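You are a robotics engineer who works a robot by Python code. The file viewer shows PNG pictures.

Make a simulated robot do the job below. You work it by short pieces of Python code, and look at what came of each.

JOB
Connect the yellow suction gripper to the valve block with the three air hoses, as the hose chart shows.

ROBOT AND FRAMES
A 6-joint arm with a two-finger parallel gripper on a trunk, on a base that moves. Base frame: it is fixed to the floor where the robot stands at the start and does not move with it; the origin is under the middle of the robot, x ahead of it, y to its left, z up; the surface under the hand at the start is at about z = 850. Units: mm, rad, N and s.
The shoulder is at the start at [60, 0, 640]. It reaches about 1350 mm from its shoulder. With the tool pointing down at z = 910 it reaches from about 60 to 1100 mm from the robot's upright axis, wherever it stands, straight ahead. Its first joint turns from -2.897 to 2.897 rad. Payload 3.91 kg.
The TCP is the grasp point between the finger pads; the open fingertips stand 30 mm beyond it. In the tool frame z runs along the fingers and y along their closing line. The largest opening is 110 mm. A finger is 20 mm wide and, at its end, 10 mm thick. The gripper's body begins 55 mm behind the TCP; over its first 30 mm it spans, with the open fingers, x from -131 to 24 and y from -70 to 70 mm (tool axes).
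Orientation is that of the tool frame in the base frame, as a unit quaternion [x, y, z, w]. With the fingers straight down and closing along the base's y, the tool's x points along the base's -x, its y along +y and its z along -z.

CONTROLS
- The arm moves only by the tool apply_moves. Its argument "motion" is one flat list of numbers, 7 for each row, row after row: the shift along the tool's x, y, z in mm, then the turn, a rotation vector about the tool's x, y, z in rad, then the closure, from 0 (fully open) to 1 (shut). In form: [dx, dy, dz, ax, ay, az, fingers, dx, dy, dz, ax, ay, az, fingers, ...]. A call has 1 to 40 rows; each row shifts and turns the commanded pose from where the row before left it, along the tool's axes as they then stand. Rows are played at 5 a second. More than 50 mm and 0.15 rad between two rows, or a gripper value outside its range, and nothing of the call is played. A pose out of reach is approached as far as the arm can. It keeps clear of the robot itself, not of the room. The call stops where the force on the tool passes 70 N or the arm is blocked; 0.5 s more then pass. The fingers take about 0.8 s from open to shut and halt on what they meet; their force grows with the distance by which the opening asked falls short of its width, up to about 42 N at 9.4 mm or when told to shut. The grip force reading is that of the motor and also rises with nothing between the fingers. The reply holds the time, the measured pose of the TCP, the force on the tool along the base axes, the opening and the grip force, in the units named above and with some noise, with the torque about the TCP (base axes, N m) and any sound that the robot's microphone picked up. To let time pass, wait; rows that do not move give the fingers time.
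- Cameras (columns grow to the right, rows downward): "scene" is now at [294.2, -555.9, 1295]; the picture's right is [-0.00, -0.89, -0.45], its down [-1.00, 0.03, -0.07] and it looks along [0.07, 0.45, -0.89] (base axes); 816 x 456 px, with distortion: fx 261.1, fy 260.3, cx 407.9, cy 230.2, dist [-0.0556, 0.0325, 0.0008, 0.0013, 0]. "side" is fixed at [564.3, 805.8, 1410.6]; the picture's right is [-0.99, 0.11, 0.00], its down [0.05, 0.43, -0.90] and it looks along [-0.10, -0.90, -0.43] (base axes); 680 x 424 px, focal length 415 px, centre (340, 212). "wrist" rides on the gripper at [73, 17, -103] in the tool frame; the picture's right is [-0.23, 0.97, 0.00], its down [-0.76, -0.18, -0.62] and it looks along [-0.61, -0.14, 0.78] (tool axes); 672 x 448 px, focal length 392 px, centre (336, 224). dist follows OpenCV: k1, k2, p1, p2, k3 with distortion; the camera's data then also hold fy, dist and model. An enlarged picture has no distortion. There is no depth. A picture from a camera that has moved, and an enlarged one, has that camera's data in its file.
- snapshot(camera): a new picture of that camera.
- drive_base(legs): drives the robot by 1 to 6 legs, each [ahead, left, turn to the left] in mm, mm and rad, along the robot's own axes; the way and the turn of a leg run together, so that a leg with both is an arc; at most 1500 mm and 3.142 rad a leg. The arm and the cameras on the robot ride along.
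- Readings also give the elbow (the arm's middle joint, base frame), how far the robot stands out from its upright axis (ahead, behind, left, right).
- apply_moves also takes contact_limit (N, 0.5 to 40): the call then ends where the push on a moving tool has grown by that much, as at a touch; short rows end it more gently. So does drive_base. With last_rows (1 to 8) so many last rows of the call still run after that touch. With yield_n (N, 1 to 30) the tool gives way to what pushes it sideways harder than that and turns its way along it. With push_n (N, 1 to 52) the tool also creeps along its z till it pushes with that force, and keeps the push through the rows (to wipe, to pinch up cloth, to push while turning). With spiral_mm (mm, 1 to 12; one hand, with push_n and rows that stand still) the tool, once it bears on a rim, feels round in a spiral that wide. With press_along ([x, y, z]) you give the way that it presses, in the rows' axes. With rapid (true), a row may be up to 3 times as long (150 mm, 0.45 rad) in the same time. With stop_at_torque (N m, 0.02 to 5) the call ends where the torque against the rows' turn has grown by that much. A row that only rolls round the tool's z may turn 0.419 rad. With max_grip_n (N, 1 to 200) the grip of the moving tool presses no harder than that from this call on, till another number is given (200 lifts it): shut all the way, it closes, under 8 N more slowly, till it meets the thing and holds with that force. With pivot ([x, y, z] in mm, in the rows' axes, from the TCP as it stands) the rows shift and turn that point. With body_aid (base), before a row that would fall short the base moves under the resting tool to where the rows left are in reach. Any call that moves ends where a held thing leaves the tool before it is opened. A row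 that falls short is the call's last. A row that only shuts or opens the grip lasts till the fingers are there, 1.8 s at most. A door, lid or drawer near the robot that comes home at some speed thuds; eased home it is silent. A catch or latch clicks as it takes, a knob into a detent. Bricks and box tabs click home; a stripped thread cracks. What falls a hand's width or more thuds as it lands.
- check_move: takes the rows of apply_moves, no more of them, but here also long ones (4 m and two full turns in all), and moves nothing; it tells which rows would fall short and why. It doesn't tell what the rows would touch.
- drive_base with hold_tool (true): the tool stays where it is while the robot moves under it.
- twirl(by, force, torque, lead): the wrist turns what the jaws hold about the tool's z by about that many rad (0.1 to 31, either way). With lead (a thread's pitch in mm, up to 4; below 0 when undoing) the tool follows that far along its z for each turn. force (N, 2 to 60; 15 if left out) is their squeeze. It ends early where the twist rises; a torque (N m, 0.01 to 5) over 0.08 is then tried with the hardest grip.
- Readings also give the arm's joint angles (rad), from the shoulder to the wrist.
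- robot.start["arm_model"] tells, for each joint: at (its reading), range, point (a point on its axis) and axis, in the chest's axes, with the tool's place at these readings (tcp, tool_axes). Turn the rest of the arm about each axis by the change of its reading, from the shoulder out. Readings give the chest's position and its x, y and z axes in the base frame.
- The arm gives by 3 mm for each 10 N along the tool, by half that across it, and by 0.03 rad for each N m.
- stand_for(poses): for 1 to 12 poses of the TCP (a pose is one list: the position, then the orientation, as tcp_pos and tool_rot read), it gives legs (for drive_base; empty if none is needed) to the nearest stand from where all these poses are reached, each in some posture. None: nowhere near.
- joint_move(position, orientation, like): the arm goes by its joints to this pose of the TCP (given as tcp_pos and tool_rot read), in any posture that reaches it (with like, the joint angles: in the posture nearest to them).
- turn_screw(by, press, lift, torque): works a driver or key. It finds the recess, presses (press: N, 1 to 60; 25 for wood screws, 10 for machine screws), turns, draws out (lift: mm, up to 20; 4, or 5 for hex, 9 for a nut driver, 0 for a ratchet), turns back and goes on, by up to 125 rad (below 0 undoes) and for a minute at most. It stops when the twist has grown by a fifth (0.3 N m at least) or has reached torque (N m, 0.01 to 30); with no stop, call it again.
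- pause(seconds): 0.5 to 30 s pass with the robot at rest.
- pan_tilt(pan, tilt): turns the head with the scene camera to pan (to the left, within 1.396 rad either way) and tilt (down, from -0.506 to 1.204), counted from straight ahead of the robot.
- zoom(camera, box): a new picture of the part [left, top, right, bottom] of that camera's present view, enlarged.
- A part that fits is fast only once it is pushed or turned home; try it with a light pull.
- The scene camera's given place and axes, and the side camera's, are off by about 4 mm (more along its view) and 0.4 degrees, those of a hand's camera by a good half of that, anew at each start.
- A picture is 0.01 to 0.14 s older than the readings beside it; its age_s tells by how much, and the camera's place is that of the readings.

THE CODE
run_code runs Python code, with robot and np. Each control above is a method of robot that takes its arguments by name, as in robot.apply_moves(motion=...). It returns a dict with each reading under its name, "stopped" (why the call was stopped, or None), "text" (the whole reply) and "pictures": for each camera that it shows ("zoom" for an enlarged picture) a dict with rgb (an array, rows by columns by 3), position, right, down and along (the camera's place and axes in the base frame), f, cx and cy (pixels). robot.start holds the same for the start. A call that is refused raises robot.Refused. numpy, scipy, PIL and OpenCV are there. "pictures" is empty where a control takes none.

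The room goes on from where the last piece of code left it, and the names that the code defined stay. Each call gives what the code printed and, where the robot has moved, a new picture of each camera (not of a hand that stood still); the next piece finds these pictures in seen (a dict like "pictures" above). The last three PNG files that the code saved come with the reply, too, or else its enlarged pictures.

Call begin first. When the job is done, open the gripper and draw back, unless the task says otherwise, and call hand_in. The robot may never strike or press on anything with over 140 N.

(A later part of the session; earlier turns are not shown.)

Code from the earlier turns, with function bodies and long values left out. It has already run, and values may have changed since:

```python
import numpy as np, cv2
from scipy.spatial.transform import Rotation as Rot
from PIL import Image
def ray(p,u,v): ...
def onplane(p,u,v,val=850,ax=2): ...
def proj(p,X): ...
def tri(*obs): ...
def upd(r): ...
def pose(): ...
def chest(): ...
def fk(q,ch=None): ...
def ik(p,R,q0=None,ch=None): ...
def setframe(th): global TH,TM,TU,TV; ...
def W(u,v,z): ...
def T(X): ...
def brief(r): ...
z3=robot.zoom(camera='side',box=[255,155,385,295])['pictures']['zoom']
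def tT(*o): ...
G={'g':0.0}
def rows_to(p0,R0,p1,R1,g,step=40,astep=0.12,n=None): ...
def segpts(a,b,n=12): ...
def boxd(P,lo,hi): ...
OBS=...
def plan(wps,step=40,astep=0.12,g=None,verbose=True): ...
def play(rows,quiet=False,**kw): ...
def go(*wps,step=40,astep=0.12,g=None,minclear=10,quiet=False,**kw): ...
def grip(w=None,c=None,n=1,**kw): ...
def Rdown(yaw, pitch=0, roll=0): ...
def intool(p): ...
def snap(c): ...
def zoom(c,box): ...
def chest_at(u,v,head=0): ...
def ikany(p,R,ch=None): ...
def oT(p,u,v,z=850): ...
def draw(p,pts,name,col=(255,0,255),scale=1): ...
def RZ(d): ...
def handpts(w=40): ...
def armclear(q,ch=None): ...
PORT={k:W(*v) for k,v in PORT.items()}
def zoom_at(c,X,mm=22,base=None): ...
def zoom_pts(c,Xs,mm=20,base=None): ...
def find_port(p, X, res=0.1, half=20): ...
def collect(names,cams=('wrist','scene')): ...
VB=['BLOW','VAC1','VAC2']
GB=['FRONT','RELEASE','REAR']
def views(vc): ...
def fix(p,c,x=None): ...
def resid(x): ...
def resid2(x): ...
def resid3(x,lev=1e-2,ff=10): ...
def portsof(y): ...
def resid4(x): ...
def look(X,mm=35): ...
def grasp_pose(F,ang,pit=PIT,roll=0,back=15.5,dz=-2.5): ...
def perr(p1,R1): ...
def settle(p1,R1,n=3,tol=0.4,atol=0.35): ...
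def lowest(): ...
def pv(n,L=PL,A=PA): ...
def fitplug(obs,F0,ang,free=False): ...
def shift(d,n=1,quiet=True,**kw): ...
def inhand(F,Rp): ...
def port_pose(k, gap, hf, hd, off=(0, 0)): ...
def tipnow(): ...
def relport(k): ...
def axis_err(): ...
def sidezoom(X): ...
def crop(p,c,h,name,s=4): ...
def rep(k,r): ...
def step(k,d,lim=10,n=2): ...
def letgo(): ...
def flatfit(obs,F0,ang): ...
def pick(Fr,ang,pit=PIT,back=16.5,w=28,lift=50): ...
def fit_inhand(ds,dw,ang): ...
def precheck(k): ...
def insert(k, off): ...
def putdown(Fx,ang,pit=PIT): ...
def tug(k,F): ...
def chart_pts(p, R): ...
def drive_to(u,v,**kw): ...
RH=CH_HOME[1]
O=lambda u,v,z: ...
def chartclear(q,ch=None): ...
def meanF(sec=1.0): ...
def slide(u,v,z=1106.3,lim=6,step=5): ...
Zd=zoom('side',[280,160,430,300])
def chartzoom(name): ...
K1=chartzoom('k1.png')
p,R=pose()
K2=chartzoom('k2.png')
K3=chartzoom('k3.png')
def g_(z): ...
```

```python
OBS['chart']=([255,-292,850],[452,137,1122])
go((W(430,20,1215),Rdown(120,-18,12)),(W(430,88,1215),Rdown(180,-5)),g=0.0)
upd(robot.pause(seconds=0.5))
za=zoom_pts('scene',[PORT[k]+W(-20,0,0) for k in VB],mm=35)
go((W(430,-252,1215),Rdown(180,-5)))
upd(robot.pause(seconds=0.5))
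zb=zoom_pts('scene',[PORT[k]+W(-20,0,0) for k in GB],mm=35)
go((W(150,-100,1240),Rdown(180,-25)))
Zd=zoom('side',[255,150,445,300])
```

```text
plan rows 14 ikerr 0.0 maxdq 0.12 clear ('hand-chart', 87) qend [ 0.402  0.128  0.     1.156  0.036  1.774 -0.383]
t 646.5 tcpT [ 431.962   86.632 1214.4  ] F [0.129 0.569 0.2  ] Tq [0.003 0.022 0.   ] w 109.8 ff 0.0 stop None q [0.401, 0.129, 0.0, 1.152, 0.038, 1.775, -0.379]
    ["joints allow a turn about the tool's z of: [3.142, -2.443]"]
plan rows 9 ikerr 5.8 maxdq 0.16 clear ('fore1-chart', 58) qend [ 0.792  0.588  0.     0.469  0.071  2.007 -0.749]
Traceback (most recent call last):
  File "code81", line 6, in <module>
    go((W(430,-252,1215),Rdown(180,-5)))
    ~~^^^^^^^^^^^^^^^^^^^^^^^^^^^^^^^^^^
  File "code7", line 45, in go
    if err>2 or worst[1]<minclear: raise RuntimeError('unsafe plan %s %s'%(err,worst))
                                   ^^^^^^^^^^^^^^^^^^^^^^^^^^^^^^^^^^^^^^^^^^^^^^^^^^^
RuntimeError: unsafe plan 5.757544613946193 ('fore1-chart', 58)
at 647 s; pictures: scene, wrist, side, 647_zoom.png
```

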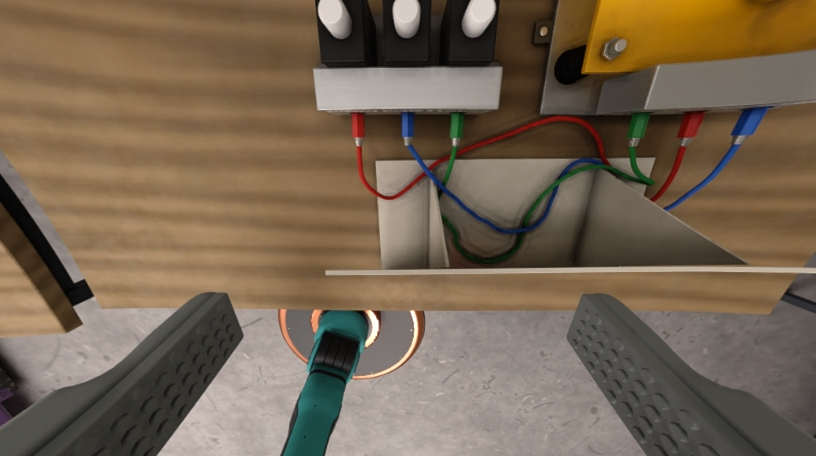

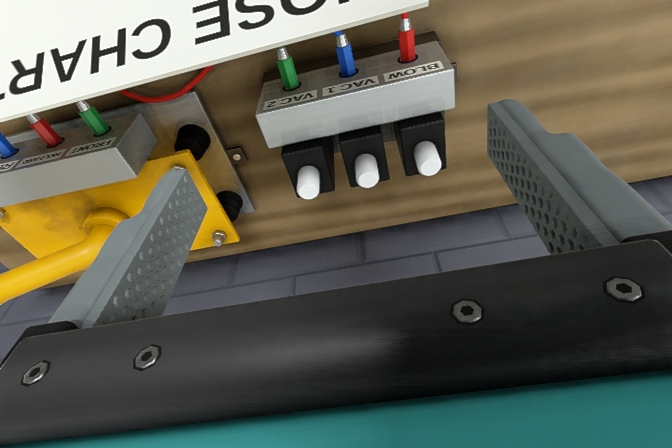

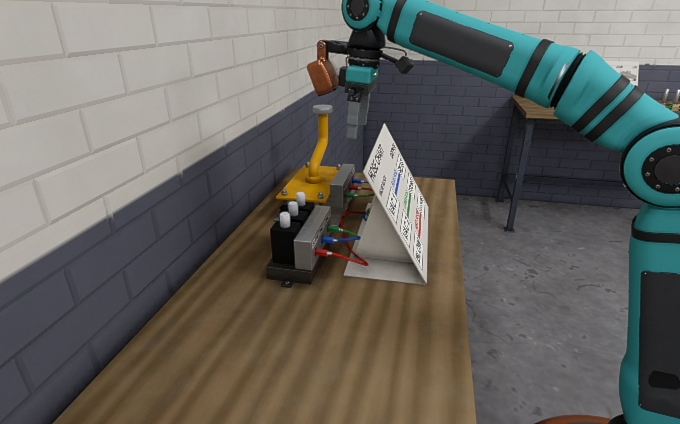

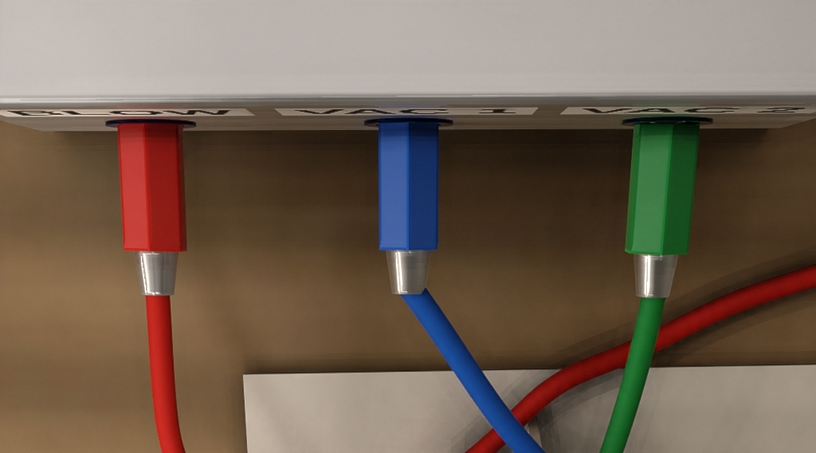

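```python
def ridge_u(k,name):
    z=fix(zoom_at('scene',PORT[k]+W(-16,0,0),mm=24),'scene')
    # rectify on the plane of the plug's upper side corners
    res=0.1;uu=np.arange(8,-42,-res);vv=np.arange(14,-14,-res)
    P=PORT[k][None,None]+uu[:,None,None]*TU+vv[None,:,None]*TV+[0,0,4.0]
    D=P-z['position'];d=D@z['along']
    mx=(z['cx']+z['f']*(D@z['right'])/d).astype(np.float32);my=(z['cy']+z['f']*(D@z['down'])/d).astype(np.float32)
    im=cv2.remap(z['rgb'],mx,my,cv2.INTER_CUBIC)
    for t in (0,-28): cv2.line(im,(0,int((8-t)/res)),(40,int((8-t)/res)),(255,255,0),1);cv2.line(im,(240,int((8-t)/res)),(280,int((8-t)/res)),(255,255,0),1)
    return im
Image.fromarray(np.hstack([ridge_u(k,k) for k in VB])).save('v.png')
drive_to(-200,-10)
go((W(432,-252,1215),Rdown(180,-5)))
upd(robot.pause(seconds=0.5))
Image.fromarray(np.hstack([ridge_u(k,k) for k in GB])).save('g.png')
zb=zoom_pts('scene',[PORT[k]+W(-20,0,0) for k in GB],mm=35);Image.fromarray(zb['rgb']).save('gz.png')
```

```text
t 649.3 tcpT [ 466.072 -247.441 1215.7  ] F [-0.821  0.256  0.1  ] Tq [-0.028 -0.009  0.03 ] w 109.8 ff 0.0 stop None q [0.4, 0.127, 0.0, 1.154, 0.038, 1.775, -0.377]
base [-201.844   -6.61     0.   ]
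plan rows 1 ikerr 0.0 maxdq 0.07 clear ('hand-chart', 142) qend [ 0.431  0.075  0.     1.224  0.039  1.762 -0.412]
t 650.1 tcpT [ 434.516 -254.559 1215.2  ] F [ 0.662 -0.414  0.7  ] Tq [ 0.006 -0.051  0.01 ] w 109.8 ff 0.1 stop None q [0.428, 0.073, 0.0, 1.22, 0.033, 1.763, -0.415]
    ["joints allow a turn about the tool's z of: [3.316, -2.443]"]
at 651 s; pictures: scene, wrist, side, v.png, g.png, gz.png
```

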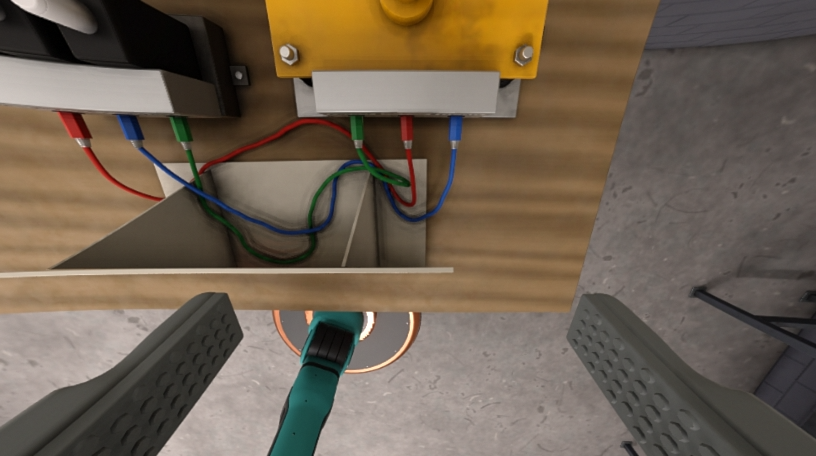

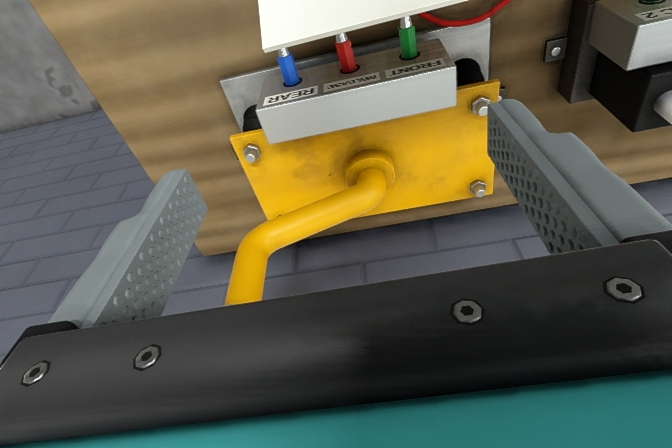

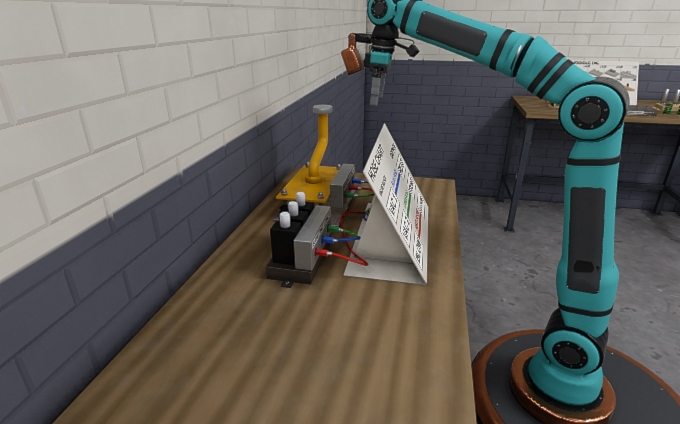

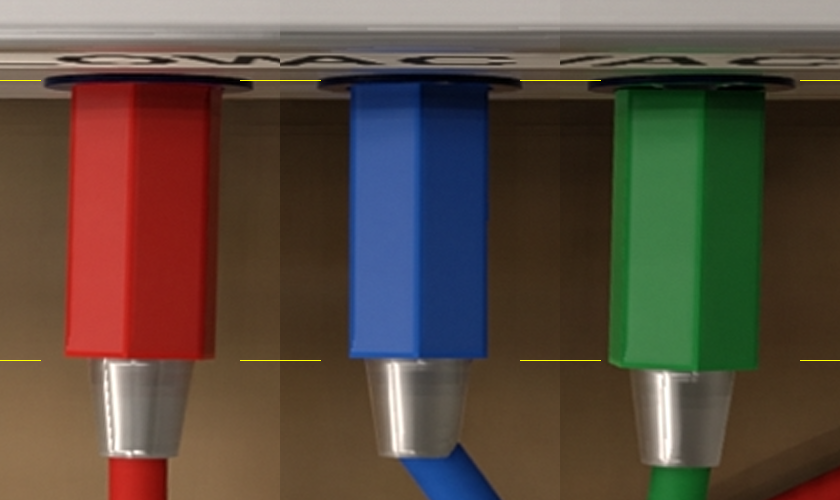

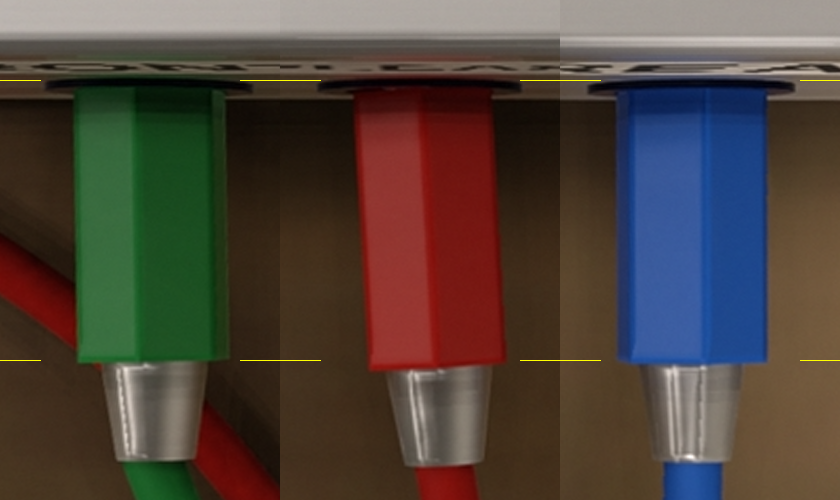

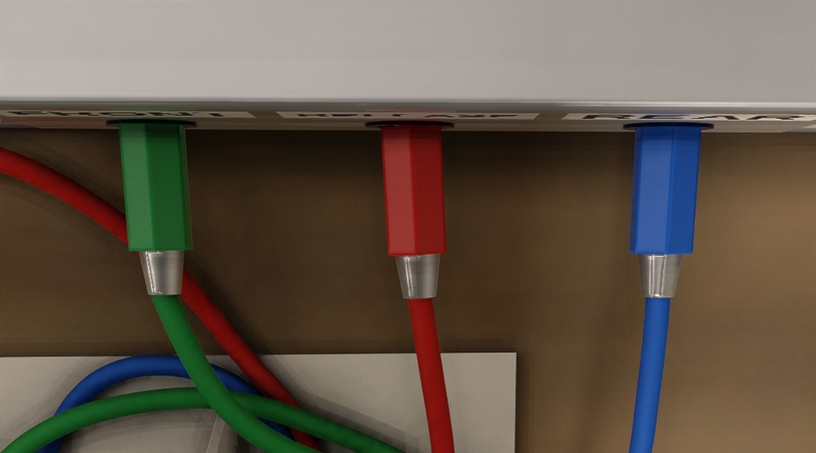

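```python
OBS.pop('chart')
go((W(430,-252,1225),Rdown(180,-5)),g=0.5,quiet=True)
drive_to(-240,0);drive_to(-240,330)
PCH=W(404.5,-74,1104.3)
go((W(430,20,1215),Rdown(120,-18,12)),(PCH-85*RH[:,2],RH))
```

```text
t 652.7 tcpT [ 389.901 -245.024 1225.3  ] F [-0.064 -0.126 -0.2  ] Tq [ 0.003 -0.009  0.01 ] w 55.3 ff 0.0 stop None q [0.428, 0.072, 0.0, 1.203, 0.035, 1.784, -0.405]
base [-237.563   -2.675    0.   ]
t 655.0 tcpT [ 388.949   85.219 1224.   ] F [-0.855 -0.281 -0.7  ] Tq [ 0.038 -0.019 -0.01 ] w 55.3 ff 0.0 stop None q [0.428, 0.072, 0.0, 1.203, 0.035, 1.784, -0.405]
base [-245.648  331.011    0.   ]
plan rows 14 ikerr 0.0 maxdq 0.12 clear ('hand-pole', 167) qend [ 0.383  0.333  0.     1.049 -0.661  1.985  0.862]
t 658.5 tcpT [ 440.614  -37.585 1171.4  ] F [ 0.317  0.315 -0.5  ] Tq [-0.013 -0.025 -0.01 ] w 55.3 ff 0.0 stop None q [0.38, 0.325, 0.0, 1.058, -0.667, 1.983, 0.864]
    ["joints allow a turn about the tool's z of: [1.396, -3.142]"]
at 659 s; pictures: scene, wrist, side
```

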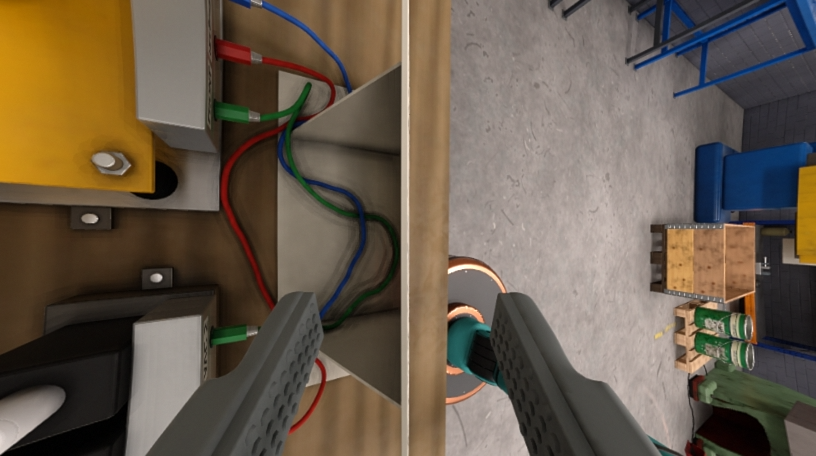

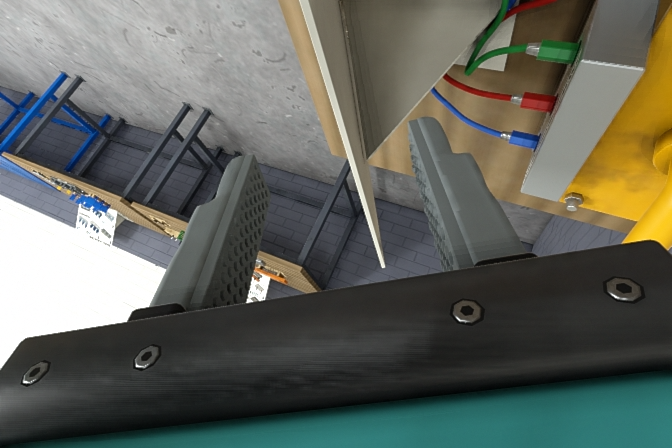

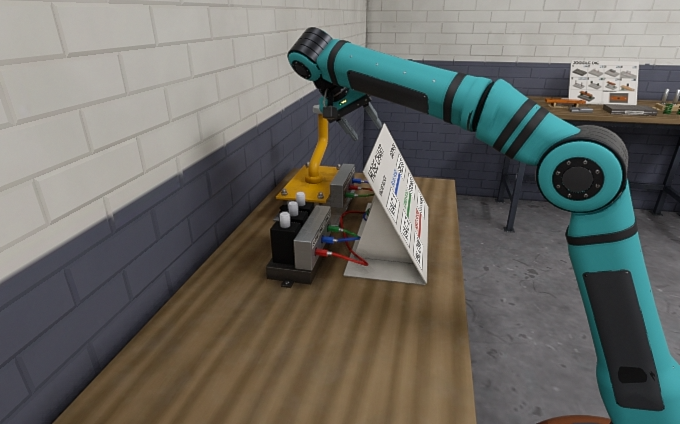

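```python
r=go((PCH,RH),step=20,contact_limit=6)
assert not r['stopped']
grip(w=14,n=2,quiet=True);grip(c=1.0,n=1)
pg,Rg=pose();print(T(pg))
shift([0,0,3],n=2);meanF()
r=go((W(280,-74,1108),Rg),step=5,contact_limit=6,quiet=True);meanF()
Zd=zoom('side',[280,130,520,330])
if not r['stopped']:
    r=go((W(130,-74,1108),Rg),step=5,contact_limit=6,quiet=True);meanF()
    Zd=zoom('side',[280,130,520,330])
```

```text
plan rows 5 ikerr 0.0 maxdq 0.11 clear ('hand-sil', 135) qend [ 0.45   0.265  0.     1.269 -0.64   1.824  0.904]
t 662.7 tcpT [ 406.421  -72.205 1104.1  ] F [-0.252  0.127  0.2  ] Tq [-0.003 -0.022  0.02 ] w 55.3 ff 0.0 stop None q [0.443, 0.262, 0.0, 1.271, -0.644, 1.824, 0.908]
    ["joints allow a turn about the tool's z of: [1.745, -3.491]"]
t 664.2 tcpT [ 405.845  -73.974 1103.9  ] F [-1.294  0.732  2.7  ] Tq [ 0.025 -0.044 -0.08 ] w 2.6 ff 42.1 stop None q [0.445, 0.262, 0.0, 1.267, -0.642, 1.827, 0.906]
    ['mean force: [-0.7, 0.0, 0.67]', "joints allow a turn about the tool's z of: [1.745, -3.491]"]
[ 405.845  -73.974 1103.9  ]
tcp [ 405.247  -73.118 1106.6  ] meanF [-1.4  -0.05 -4.28] Tq [ 0.04  0.11 -0.1 ]
tcp [ 281.312  -74.309 1109.5  ] meanF [-0.21  0.13 -2.81] Tq [ 0.02 -0.15  0.  ]
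tcp [ 129.83   -76.245 1109.2  ] meanF [ 0.2   0.23 -2.82] Tq [ 0.02 -0.13  0.  ]
at 681 s; pictures: scene, wrist, side, 679_zoom.png, 682_zoom.png
```

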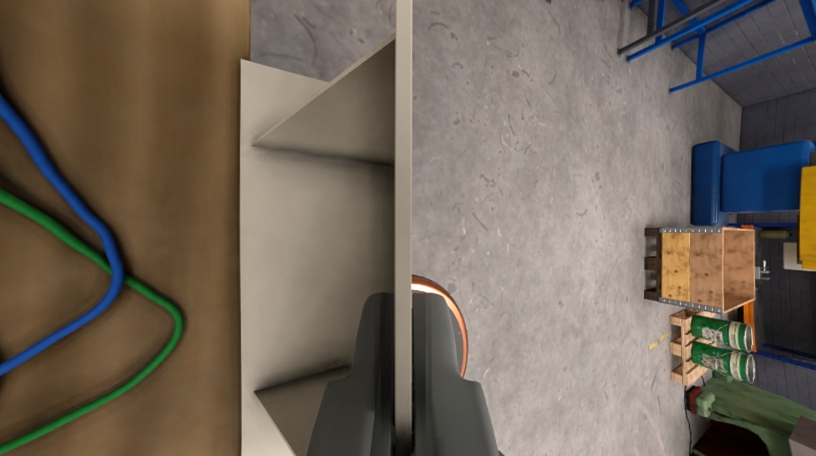

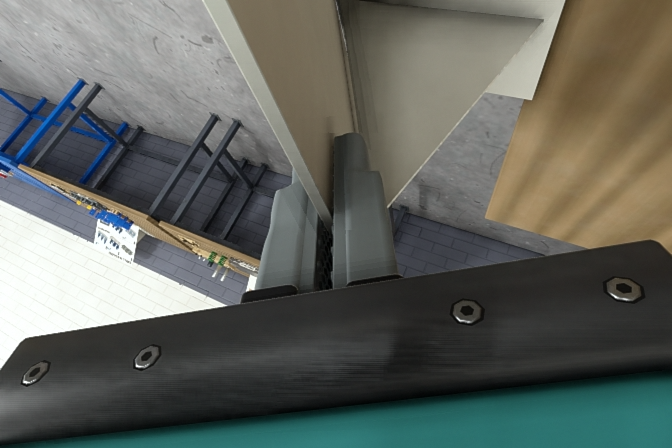

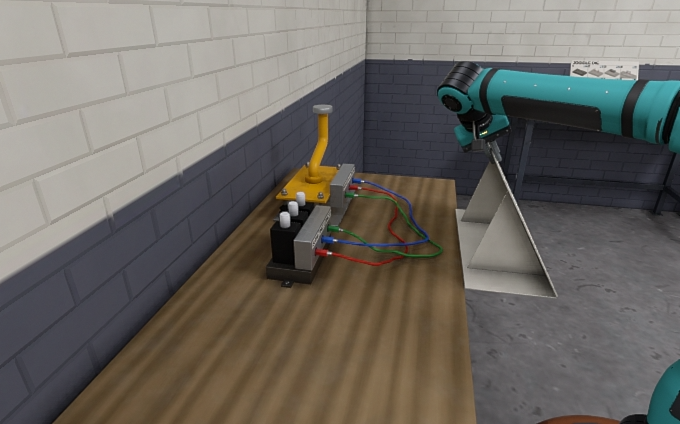

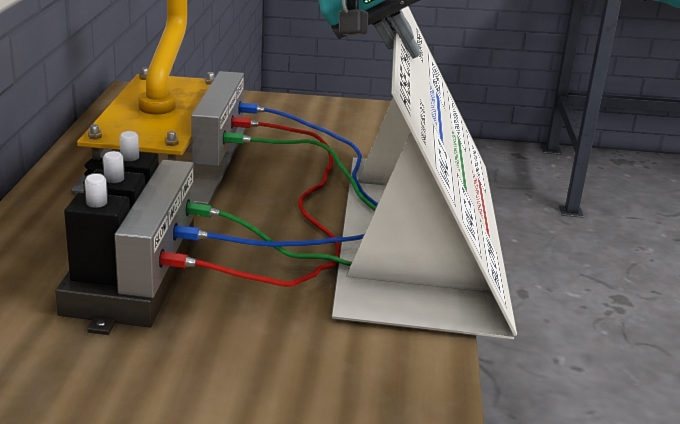

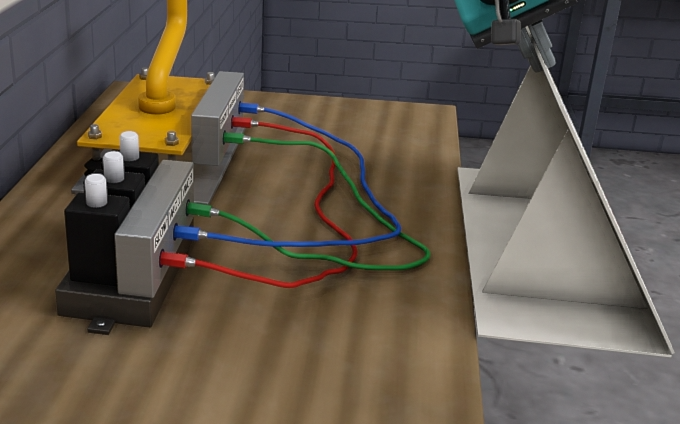

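```python
go((W(135,-74,1140),Rg),step=10,quiet=True)
drive_to(-240,840)
r=go((W(350,436,1138),Rg),(W(350,436,1114),Rg),step=15)
r=go((W(350,436,1098),Rg),step=1.2,contact_limit=3,quiet=True);meanF()
CH_PARK2=pose()
grip(w=20,n=2,quiet=True);grip(w=50,n=1,quiet=True)
p,R=pose()
go((p-85*R[:,2],R),step=20,quiet=True)
for i in range(5):
    z0=850+55*i;OBS['chart%d'%i]=([200+0.575*(z0-850),220,z0],[402,648,z0+55])
go((W(390,450,1225),Rdown(130,-15,10)),(W(380,420,1225),Rdown(180,-10)))
drive_to(-190,-34);drive_to(-150,-34)
```

```text
t 685.1 tcpT [ 141.626  440.84  1139.8  ] F [ 0.317  0.315 -2.6  ] Tq [ 0.025 -0.139  0.03 ] w 2.6 ff 42.0 stop None q [0.668, -0.131, 0.0, 1.66, -0.663, 1.695, 0.719]
base [-235.585  841.842    0.   ]
plan rows 16 ikerr 0.0 maxdq 0.08 clear ('upper-table', 218) qend [ 0.489  0.176  0.     1.371 -0.646  1.791  0.878]
t 688.8 tcpT [ 348.705  435.697 1113.8  ] F [ 0.32   0.947 -2.5  ] Tq [ 0.047 -0.142 -0.03 ] w 2.6 ff 42.1 stop None q [0.49, 0.168, 0.0, 1.375, -0.644, 1.792, 0.885]
    ["joints allow a turn about the tool's z of: [1.92, -3.665]"]
t 691.7 tcpT [ 350.437  433.951 1104.7  ] F [-0.224 -0.6    1.   ] Tq [-0.074 -0.319 -0.14 ] w 2.6 ff 42.0 stop stopped in row 12: the force on the tool changed by as much as was asked; the commanded pose now lies on the row's line, as far along as the tool got q [0.489, 0.168, 0.0, 1.395, -0.646, 1.777, 0.888]
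    ["joints allow a turn about the tool's z of: [1.92, -3.665]", "stopped in row 12: the force on the tool changed by as much as was asked; the commanded pose now lies on the row's line, as far along as the tool got"]
tcp [ 350.342  433.919 1104.8  ] meanF [ 0.06 -0.04 -1.85] Tq [ 0.03 -0.16 -0.01]
plan rows 15 ikerr 0.0 maxdq 0.16 clear ('hand-chart4', 84) qend [ 0.697  0.201  0.     1.048  0.114  1.754 -0.656]
t 699.6 tcpT [ 378.28   421.319 1224.7  ] F [-0.981 -0.218 -0.3  ] Tq [0.   0.   0.01] w 49.6 ff 0.0 stop None q [0.695, 0.194, 0.0, 1.054, 0.11, 1.747, -0.661]
    ["joints allow a turn about the tool's z of: [3.491, -2.269]"]
t 704.4 tcpT [ 421.046 -456.166 1225.9  ] F [-0.632  0.002  0.3  ] Tq [-0.009  0.028 -0.03 ] w 49.6 ff 0.1 stop None q [0.695, 0.195, 0.0, 1.054, 0.108, 1.749, -0.66]
base [-191.95   -31.884    0.   ]
t 705.7 tcpT [ 463.705 -456.238 1222.9  ] F [-0.759  0.066  0.7  ] Tq [0.006 0.013 0.   ] w 49.6 ff 0.1 stop None q [0.693, 0.195, 0.0, 1.054, 0.108, 1.749, -0.658]
base [-149.072  -32.621    0.   ]
at 706 s; pictures: scene, wrist, side
```

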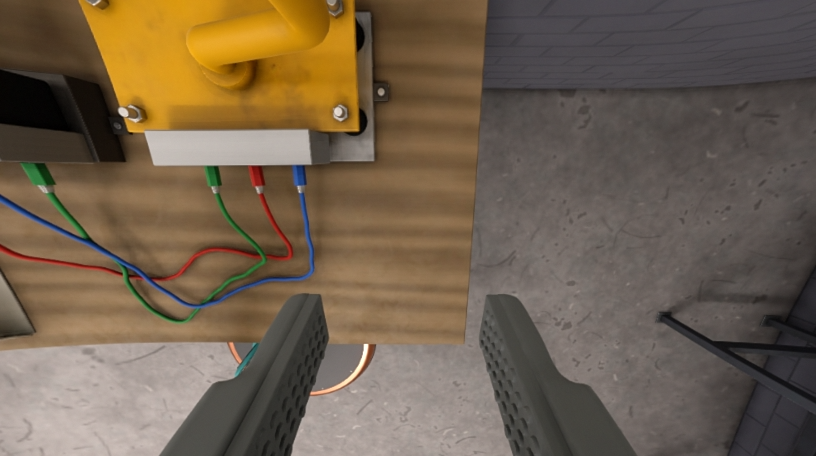

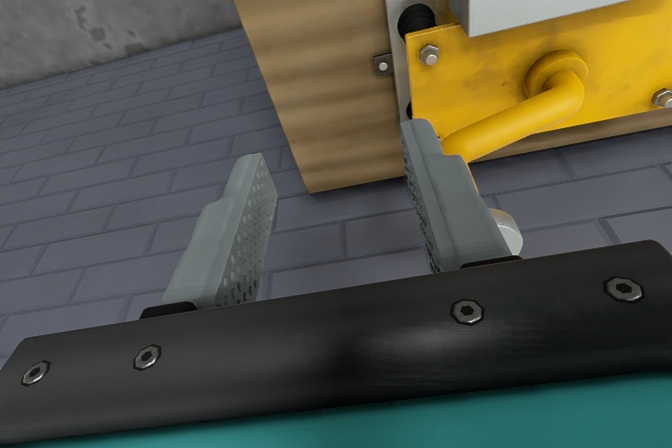

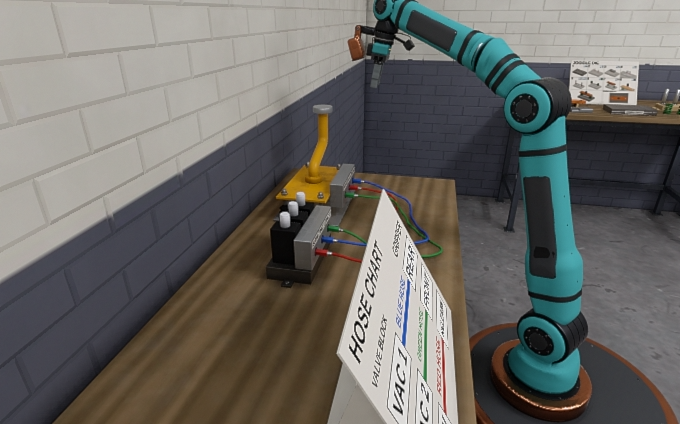

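```python
hf=np.array([-16.8,0,33.0]);hd=np.array([-np.cos(np.radians(20)),0,np.sin(np.radians(20))])
def around(k,gap):
    pp,pR=port_pose(k,gap,hf,hd)
    go((pp-100*pR[:,2]+W(-15,0,20),pR),(pp-30*pR[:,2],pR),g=1-28/110,step=25)
    settle(pp-30*pR[:,2],pR,n=1,tol=0.8)
    r=go((pp,pR),step=5,contact_limit=4,quiet=True)
    upd(robot.pause(seconds=0.5));print(relport(k),axis_err())
    zoom('wrist',[240,100,440,235])
    Zd=sidezoom(PORT[k]);crop(Zd,proj(Zd,PORT[k])+[20,-8],50,'s.png',5)
    z=zoom('wrist',[240,100,440,235]);Image.fromarray(z['rgb']).save('w.png')
go((W(400,-300,1150),Rdown(180,-20)),quiet=True)
around('RELEASE',0.5)
```

```text
plan rows 9 ikerr 0.0 maxdq 0.08 clear ('hand-grip', 58) qend [ 0.431 -0.08   0.     1.867  0.166  1.04  -0.485]
t 710.1 tcpT [ 478.478 -252.833  968.   ] F [0.889 0.819 0.   ] Tq [ 0.003 -0.009 -0.04 ] w 27.9 ff 0.0 stop None q [0.426, -0.082, 0.0, 1.868, 0.164, 1.04, -0.483]
    ["joints allow a turn about the tool's z of: [3.491, -2.443]"]
settle [ 0.447 -1.065  0.42 ] [ 0.053  0.282 -0.246]
[ 5.852 -0.105  0.41 ] [0.23  0.157]
s.png origin 246 151 scale 5
at 713 s; pictures: scene, wrist, side, s.png, w.png
```

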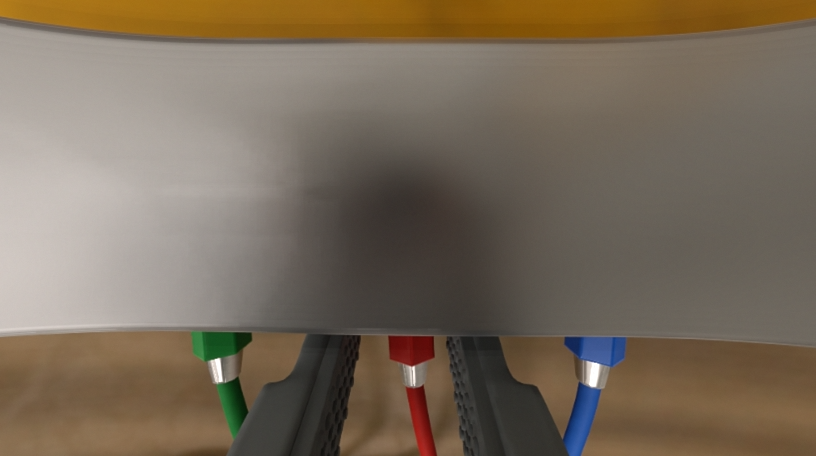

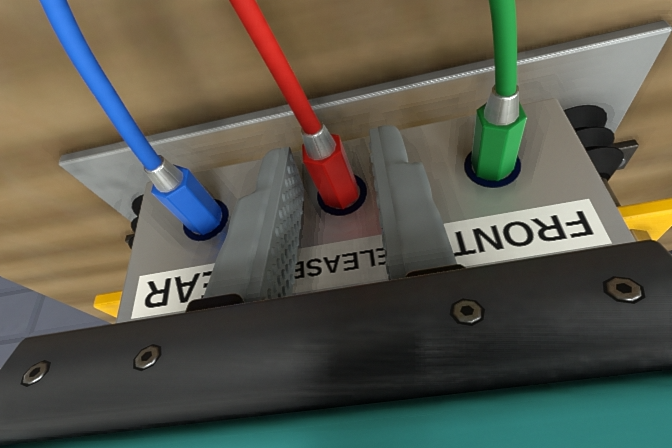

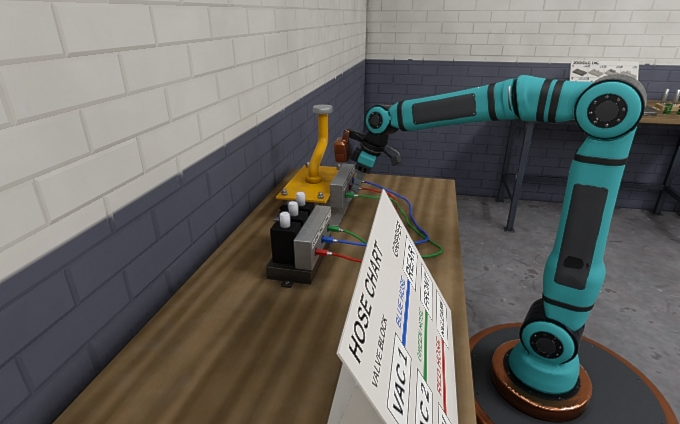

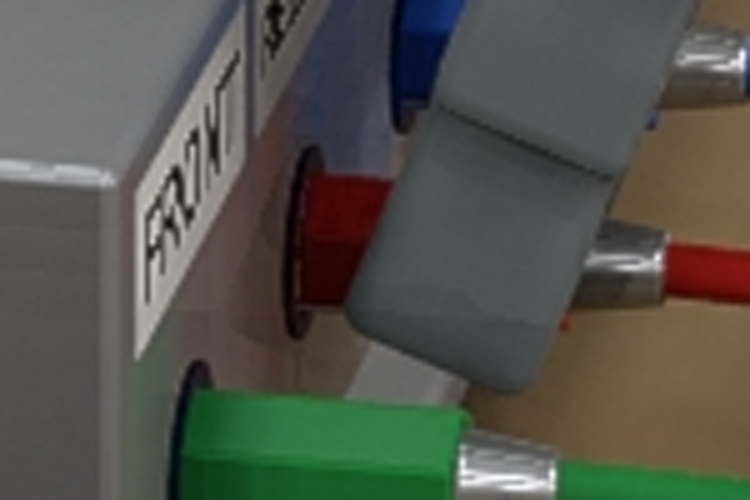

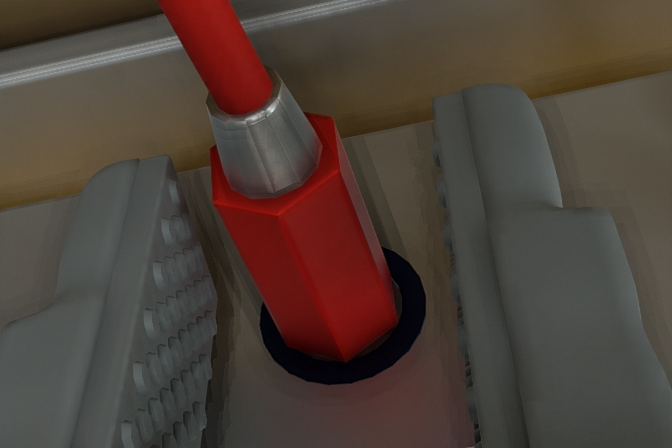

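```python
def reseat(k):
    grip(w=19,quiet=True);r=grip(c=1.0,n=1)
    r,F=step(k,(0.5,0,0),lim=15)
    for i in range(12):
        side=np.where(abs(F[1:])>2,np.clip(F[1:]*0.1,-.4,.4),0)
        r,F=step(k,(1.3,side[0],side[1]),lim=15)
        if F[0]<-21 or r['stopped']: break
    for i in range(12):
        r,F=step(k,(-1.5 if F[0]<-10 else -0.7,0,0),lim=15)
        if F[0]>-4.5: break
    letgo()
shift(W(2.5,-0.6,0.3),n=2)
reseat('RELEASE')
def depthview(ks,name):
    vc=T(PORT[ks[1]])[1]
    go((W(435,vc,1090),Rdown(180,-8)),g=0.0,quiet=True);upd(robot.pause(seconds=0.5))
    Image.fromarray(np.hstack([ridge_u(k,k) for k in ks])).save(name)
depthview(GB,'g.png')
```

```text
t 714.9 tcpT [ 486.512 -252.612  940.2  ] F [-0.596  1.172  1.2  ] Tq [ 0.054 -0.003  0.05 ] w 14.4 ff 41.3 stop None q [0.421, -0.061, 0.0, 1.897, 0.175, 0.986, -0.492]
    ['mean force: [-0.08, 0.8, 0.57]', "joints allow a turn about the tool's z of: [3.491, -2.443]"]
rel [ 9.4 -0.3  0.3] F [-3.6  0.1  0.2] w 14.4 []
rel [ 9.3 -0.1  0.1] F [-7.7  0.5 -0.2] w 14.4 []
rel [ 9.8 -0.1  0.1] F [-10.3   0.1   0.2] w 14.4 []
rel [10.2  0.1  0.8] F [-15.    0.4   0.1] w 14.4 []
rel [10.4  0.1  0.8] F [-19.    0.7  -0.4] w 14.4 []
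rel [10.4  0.2  0.7] F [-24.8   1.3  -0. ] w 14.4 []
rel [10.4  0.2  0.9] F [-19.8   0.6  -0.2] w 14.4 []
rel [10.5  0.1  0.9] F [-15.6   0.5   0.4] w 14.4 []
rel [10.4  0.1  0.9] F [-8.5  0.2  0.1] w 14.4 []
rel [10.3  0.2  0.9] F [-7.5  0.2 -0.3] w 14.4 []
rel [10.3  0.1  1. ] F [-4.1 -0.2  0.4] w 14.4 []
at 733 s; pictures: scene, wrist, side, g.png
```

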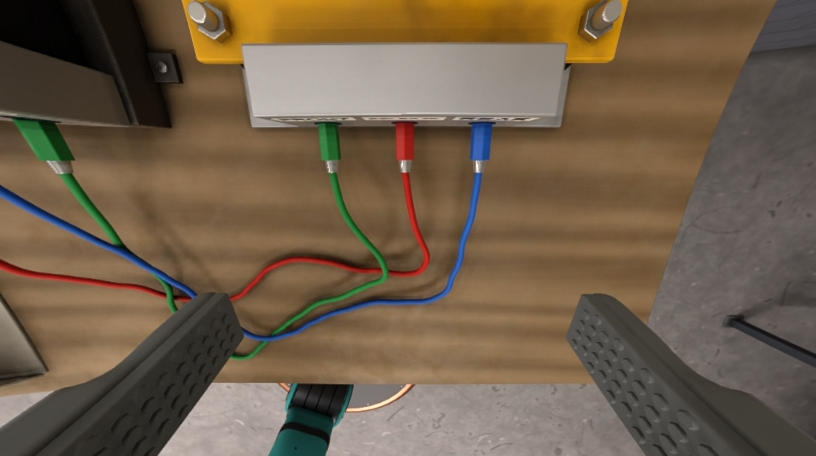

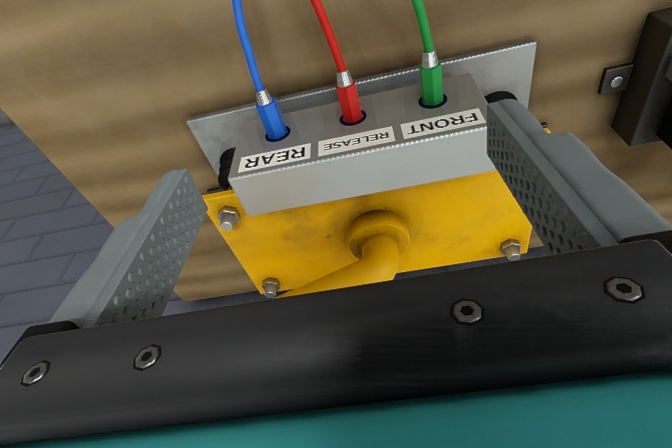

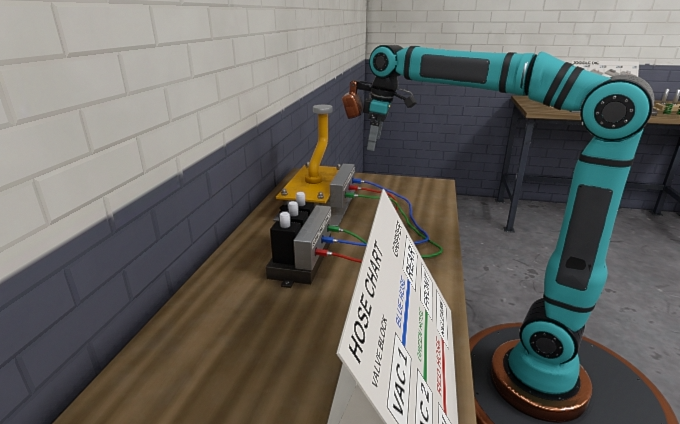

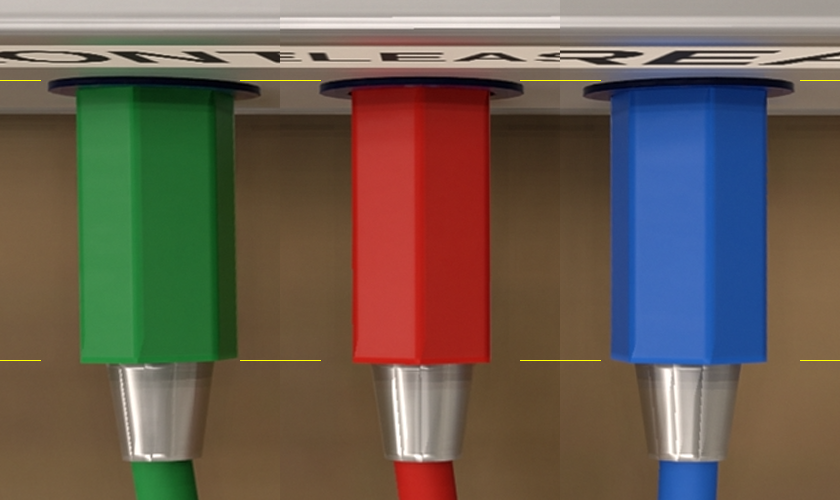

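```python
grip(w=28,quiet=True)
go((W(420,0,1090),Rdown(180,-20)),quiet=True)
around('VAC2',0.0)
```

```text
plan rows 6 ikerr 0.0 maxdq 0.08 clear ('hand-sil', 29) qend [-0.104 -0.152  0.     1.938 -0.043  1.008  0.129]
t 737.5 tcpT [477.455  27.066 968.4  ] F [ 0.063 -0.19  -0.1  ] Tq [ 0.051  0.006 -0.05 ] w 28.0 ff 0.0 stop None q [-0.112, -0.155, 0.0, 1.937, -0.049, 1.009, 0.14]
    ["joints allow a turn about the tool's z of: [2.793, -3.142]"]
settle [ 0.751 -0.746  0.22 ] [-0.062  0.035 -0.036]
[10.273  0.269 -1.311] [-0.036 -0.035]
s.png origin 246 151 scale 5
at 740 s; pictures: scene, wrist, side, s.png, w.png
```

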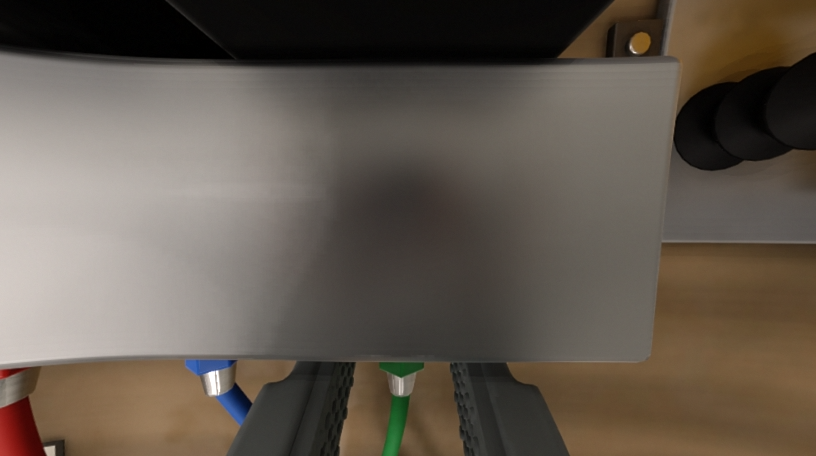

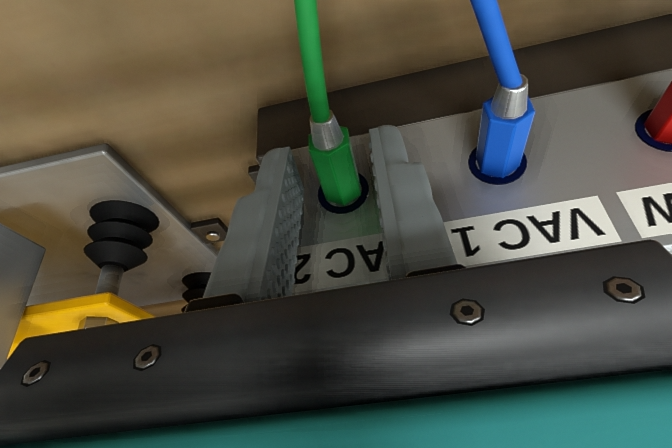

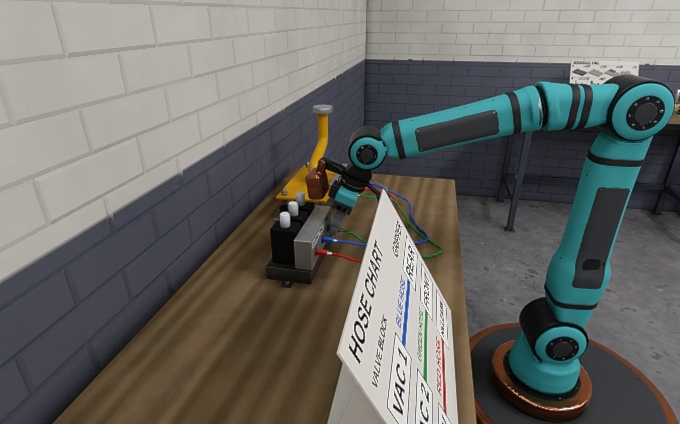

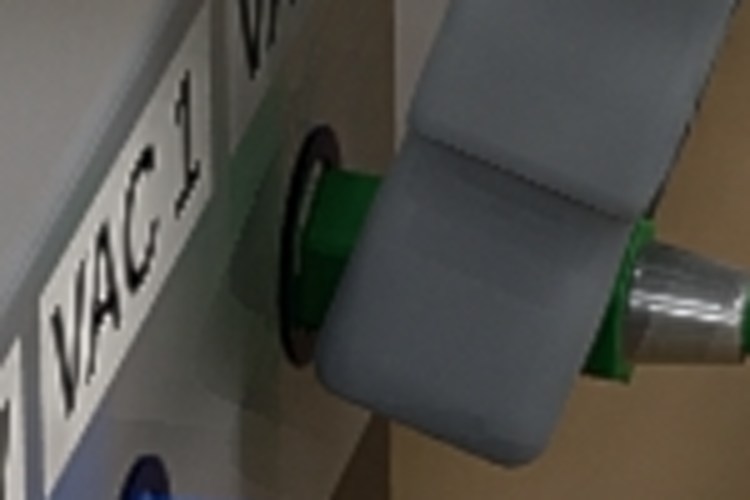

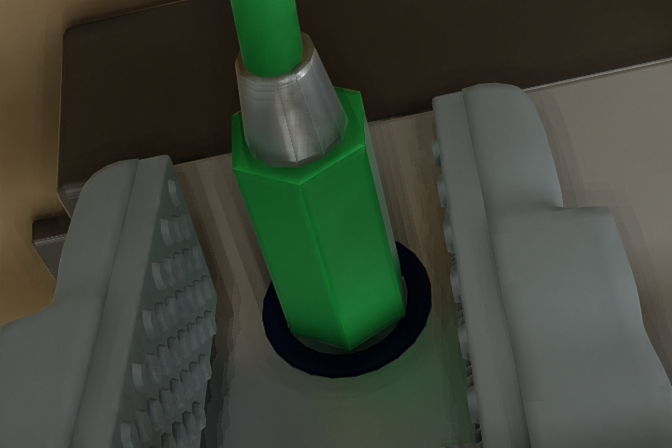

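```python
Zg=fix(zoom('wrist',[240,100,440,235]),'wrist')
dw={'fT':(349,351),'fUR':(291,329),'fUL':(406,311),'rT':(299,184),'rUR':(233,168),'rLR':(232,117),'rLL':(361,92),'rUL':(365,143)}
F_,R_=fitplug([(Zg,dw)],PORT['VAC2'],0);print(T(F_-PORT['VAC2']));inhand(F_,R_)
```

```text
F [514.464  27.893 912.226] yaw,pitch,roll [-0.964 -3.388  1.288] L,A [27.999  7.002] rms 0.13
[ 0.425  0.081 -2.499]
in hand: F [-15.783  -0.193  33.901] dir [-0.958 -0.016  0.285] pitch 16.6
at 740 s; pictures: 739_zoom.png
```

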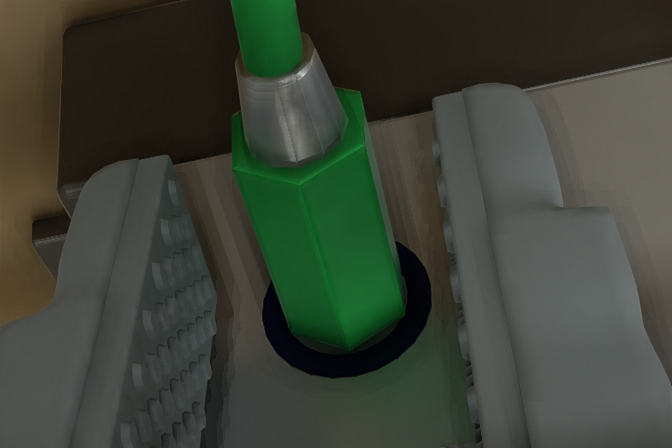

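```python
def rot_about(X,deg,n=3):
    p,R=pose();Q=Rot.from_rotvec(TV*np.radians(deg)).as_matrix()
    return play(rows_to(p,R,X+Q@(p-X),Q@R,G['g'],n=n)+[[0,0,0,0,0,0,G['g']]],quiet=True)
rot_about(F_-14*R_[:,0]+W(0,0,0),-3.4);shift(W(-1,0,0));print(axis_err())
grip(w=19,quiet=True);r=grip(c=1.0,n=1);meanF(0.6)
rot_about(F_+W(5,0,0),3.4);meanF(0.6);print(axis_err())
k='VAC2'
r,F=step(k,(0.5,0,0),lim=15)
for i in range(12):
    side=np.where(abs(F[1:])>1.5,np.clip(F[1:]*0.12,-.5,.5),0)
    r,F=step(k,(1.3,side[0],side[1]),lim=15)
    if F[0]<-22 or r['stopped']: break
for i in range(12):
    r,F=step(k,(-1.5 if F[0]<-10 else -0.7,0,0),lim=15)
    if F[0]>-4.5: break
letgo()
Zd=sidezoom(PORT['VAC2']+W(0,50,0));crop(Zd,proj(Zd,PORT['VAC2']+W(-15,60,0)),110,'s.png',2.5)
depthview(VB,'v.png')
```

```text
[-0.127  3.495]
t 742.5 tcpT [484.984  27.542 940.4  ] F [0.476 0.472 1.3  ] Tq [ 0.063 -0.032  0.04 ] w 14.3 ff 41.9 stop None q [-0.113, -0.152, 0.0, 1.998, -0.065, 0.888, 0.152]
    ['mean force: [0.19, 1.05, 0.14]', "joints allow a turn about the tool's z of: [2.793, -3.142]"]
tcp [485.015  27.447 940.4  ] meanF [0.61 2.19 0.31] Tq [ 0.01 -0.04  0.05]
tcp [485.618  28.172 939.1  ] meanF [-3.02 -0.8   1.9 ] Tq [-0.04 -0.   -0.05]
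[-0.18   0.221]
rel [ 7.9  0.1 -0.7] F [-3.5 -0.6  0.7] w 14.3 []
rel [ 7.9  0.1 -0.8] F [-7.1 -1.   0.8] w 14.3 []
rel [9.7 0.5 1.1] F [-10.7  -1.6   0.8] w 14.3 []
rel [9.6 0.5 1. ] F [-16.3  -0.8  -0.4] w 14.3 []
rel [9.7 0.4 1. ] F [-20.5  -1.1  -0.3] w 14.3 []
rel [9.8 0.2 1.1] F [-23.5   0.7  -0.9] w 14.3 []
rel [9.7 0.3 1.1] F [-20.5  -1.   -0.6] w 14.3 []
rel [9.8 0.4 1. ] F [-17.2  -0.9   0.2] w 14.3 []
rel [9.8 0.3 1.1] F [-9.4 -1.   0.2] w 14.3 []
rel [9.8 0.3 1.1] F [-8.4 -0.9  0.4] w 14.3 []
rel [9.7 0.3 1.1] F [-3.9 -0.7  0.8] w 14.3 []
s.png origin 166 114 scale 2.5
at 763 s; pictures: scene, wrist, side, s.png, v.png
```

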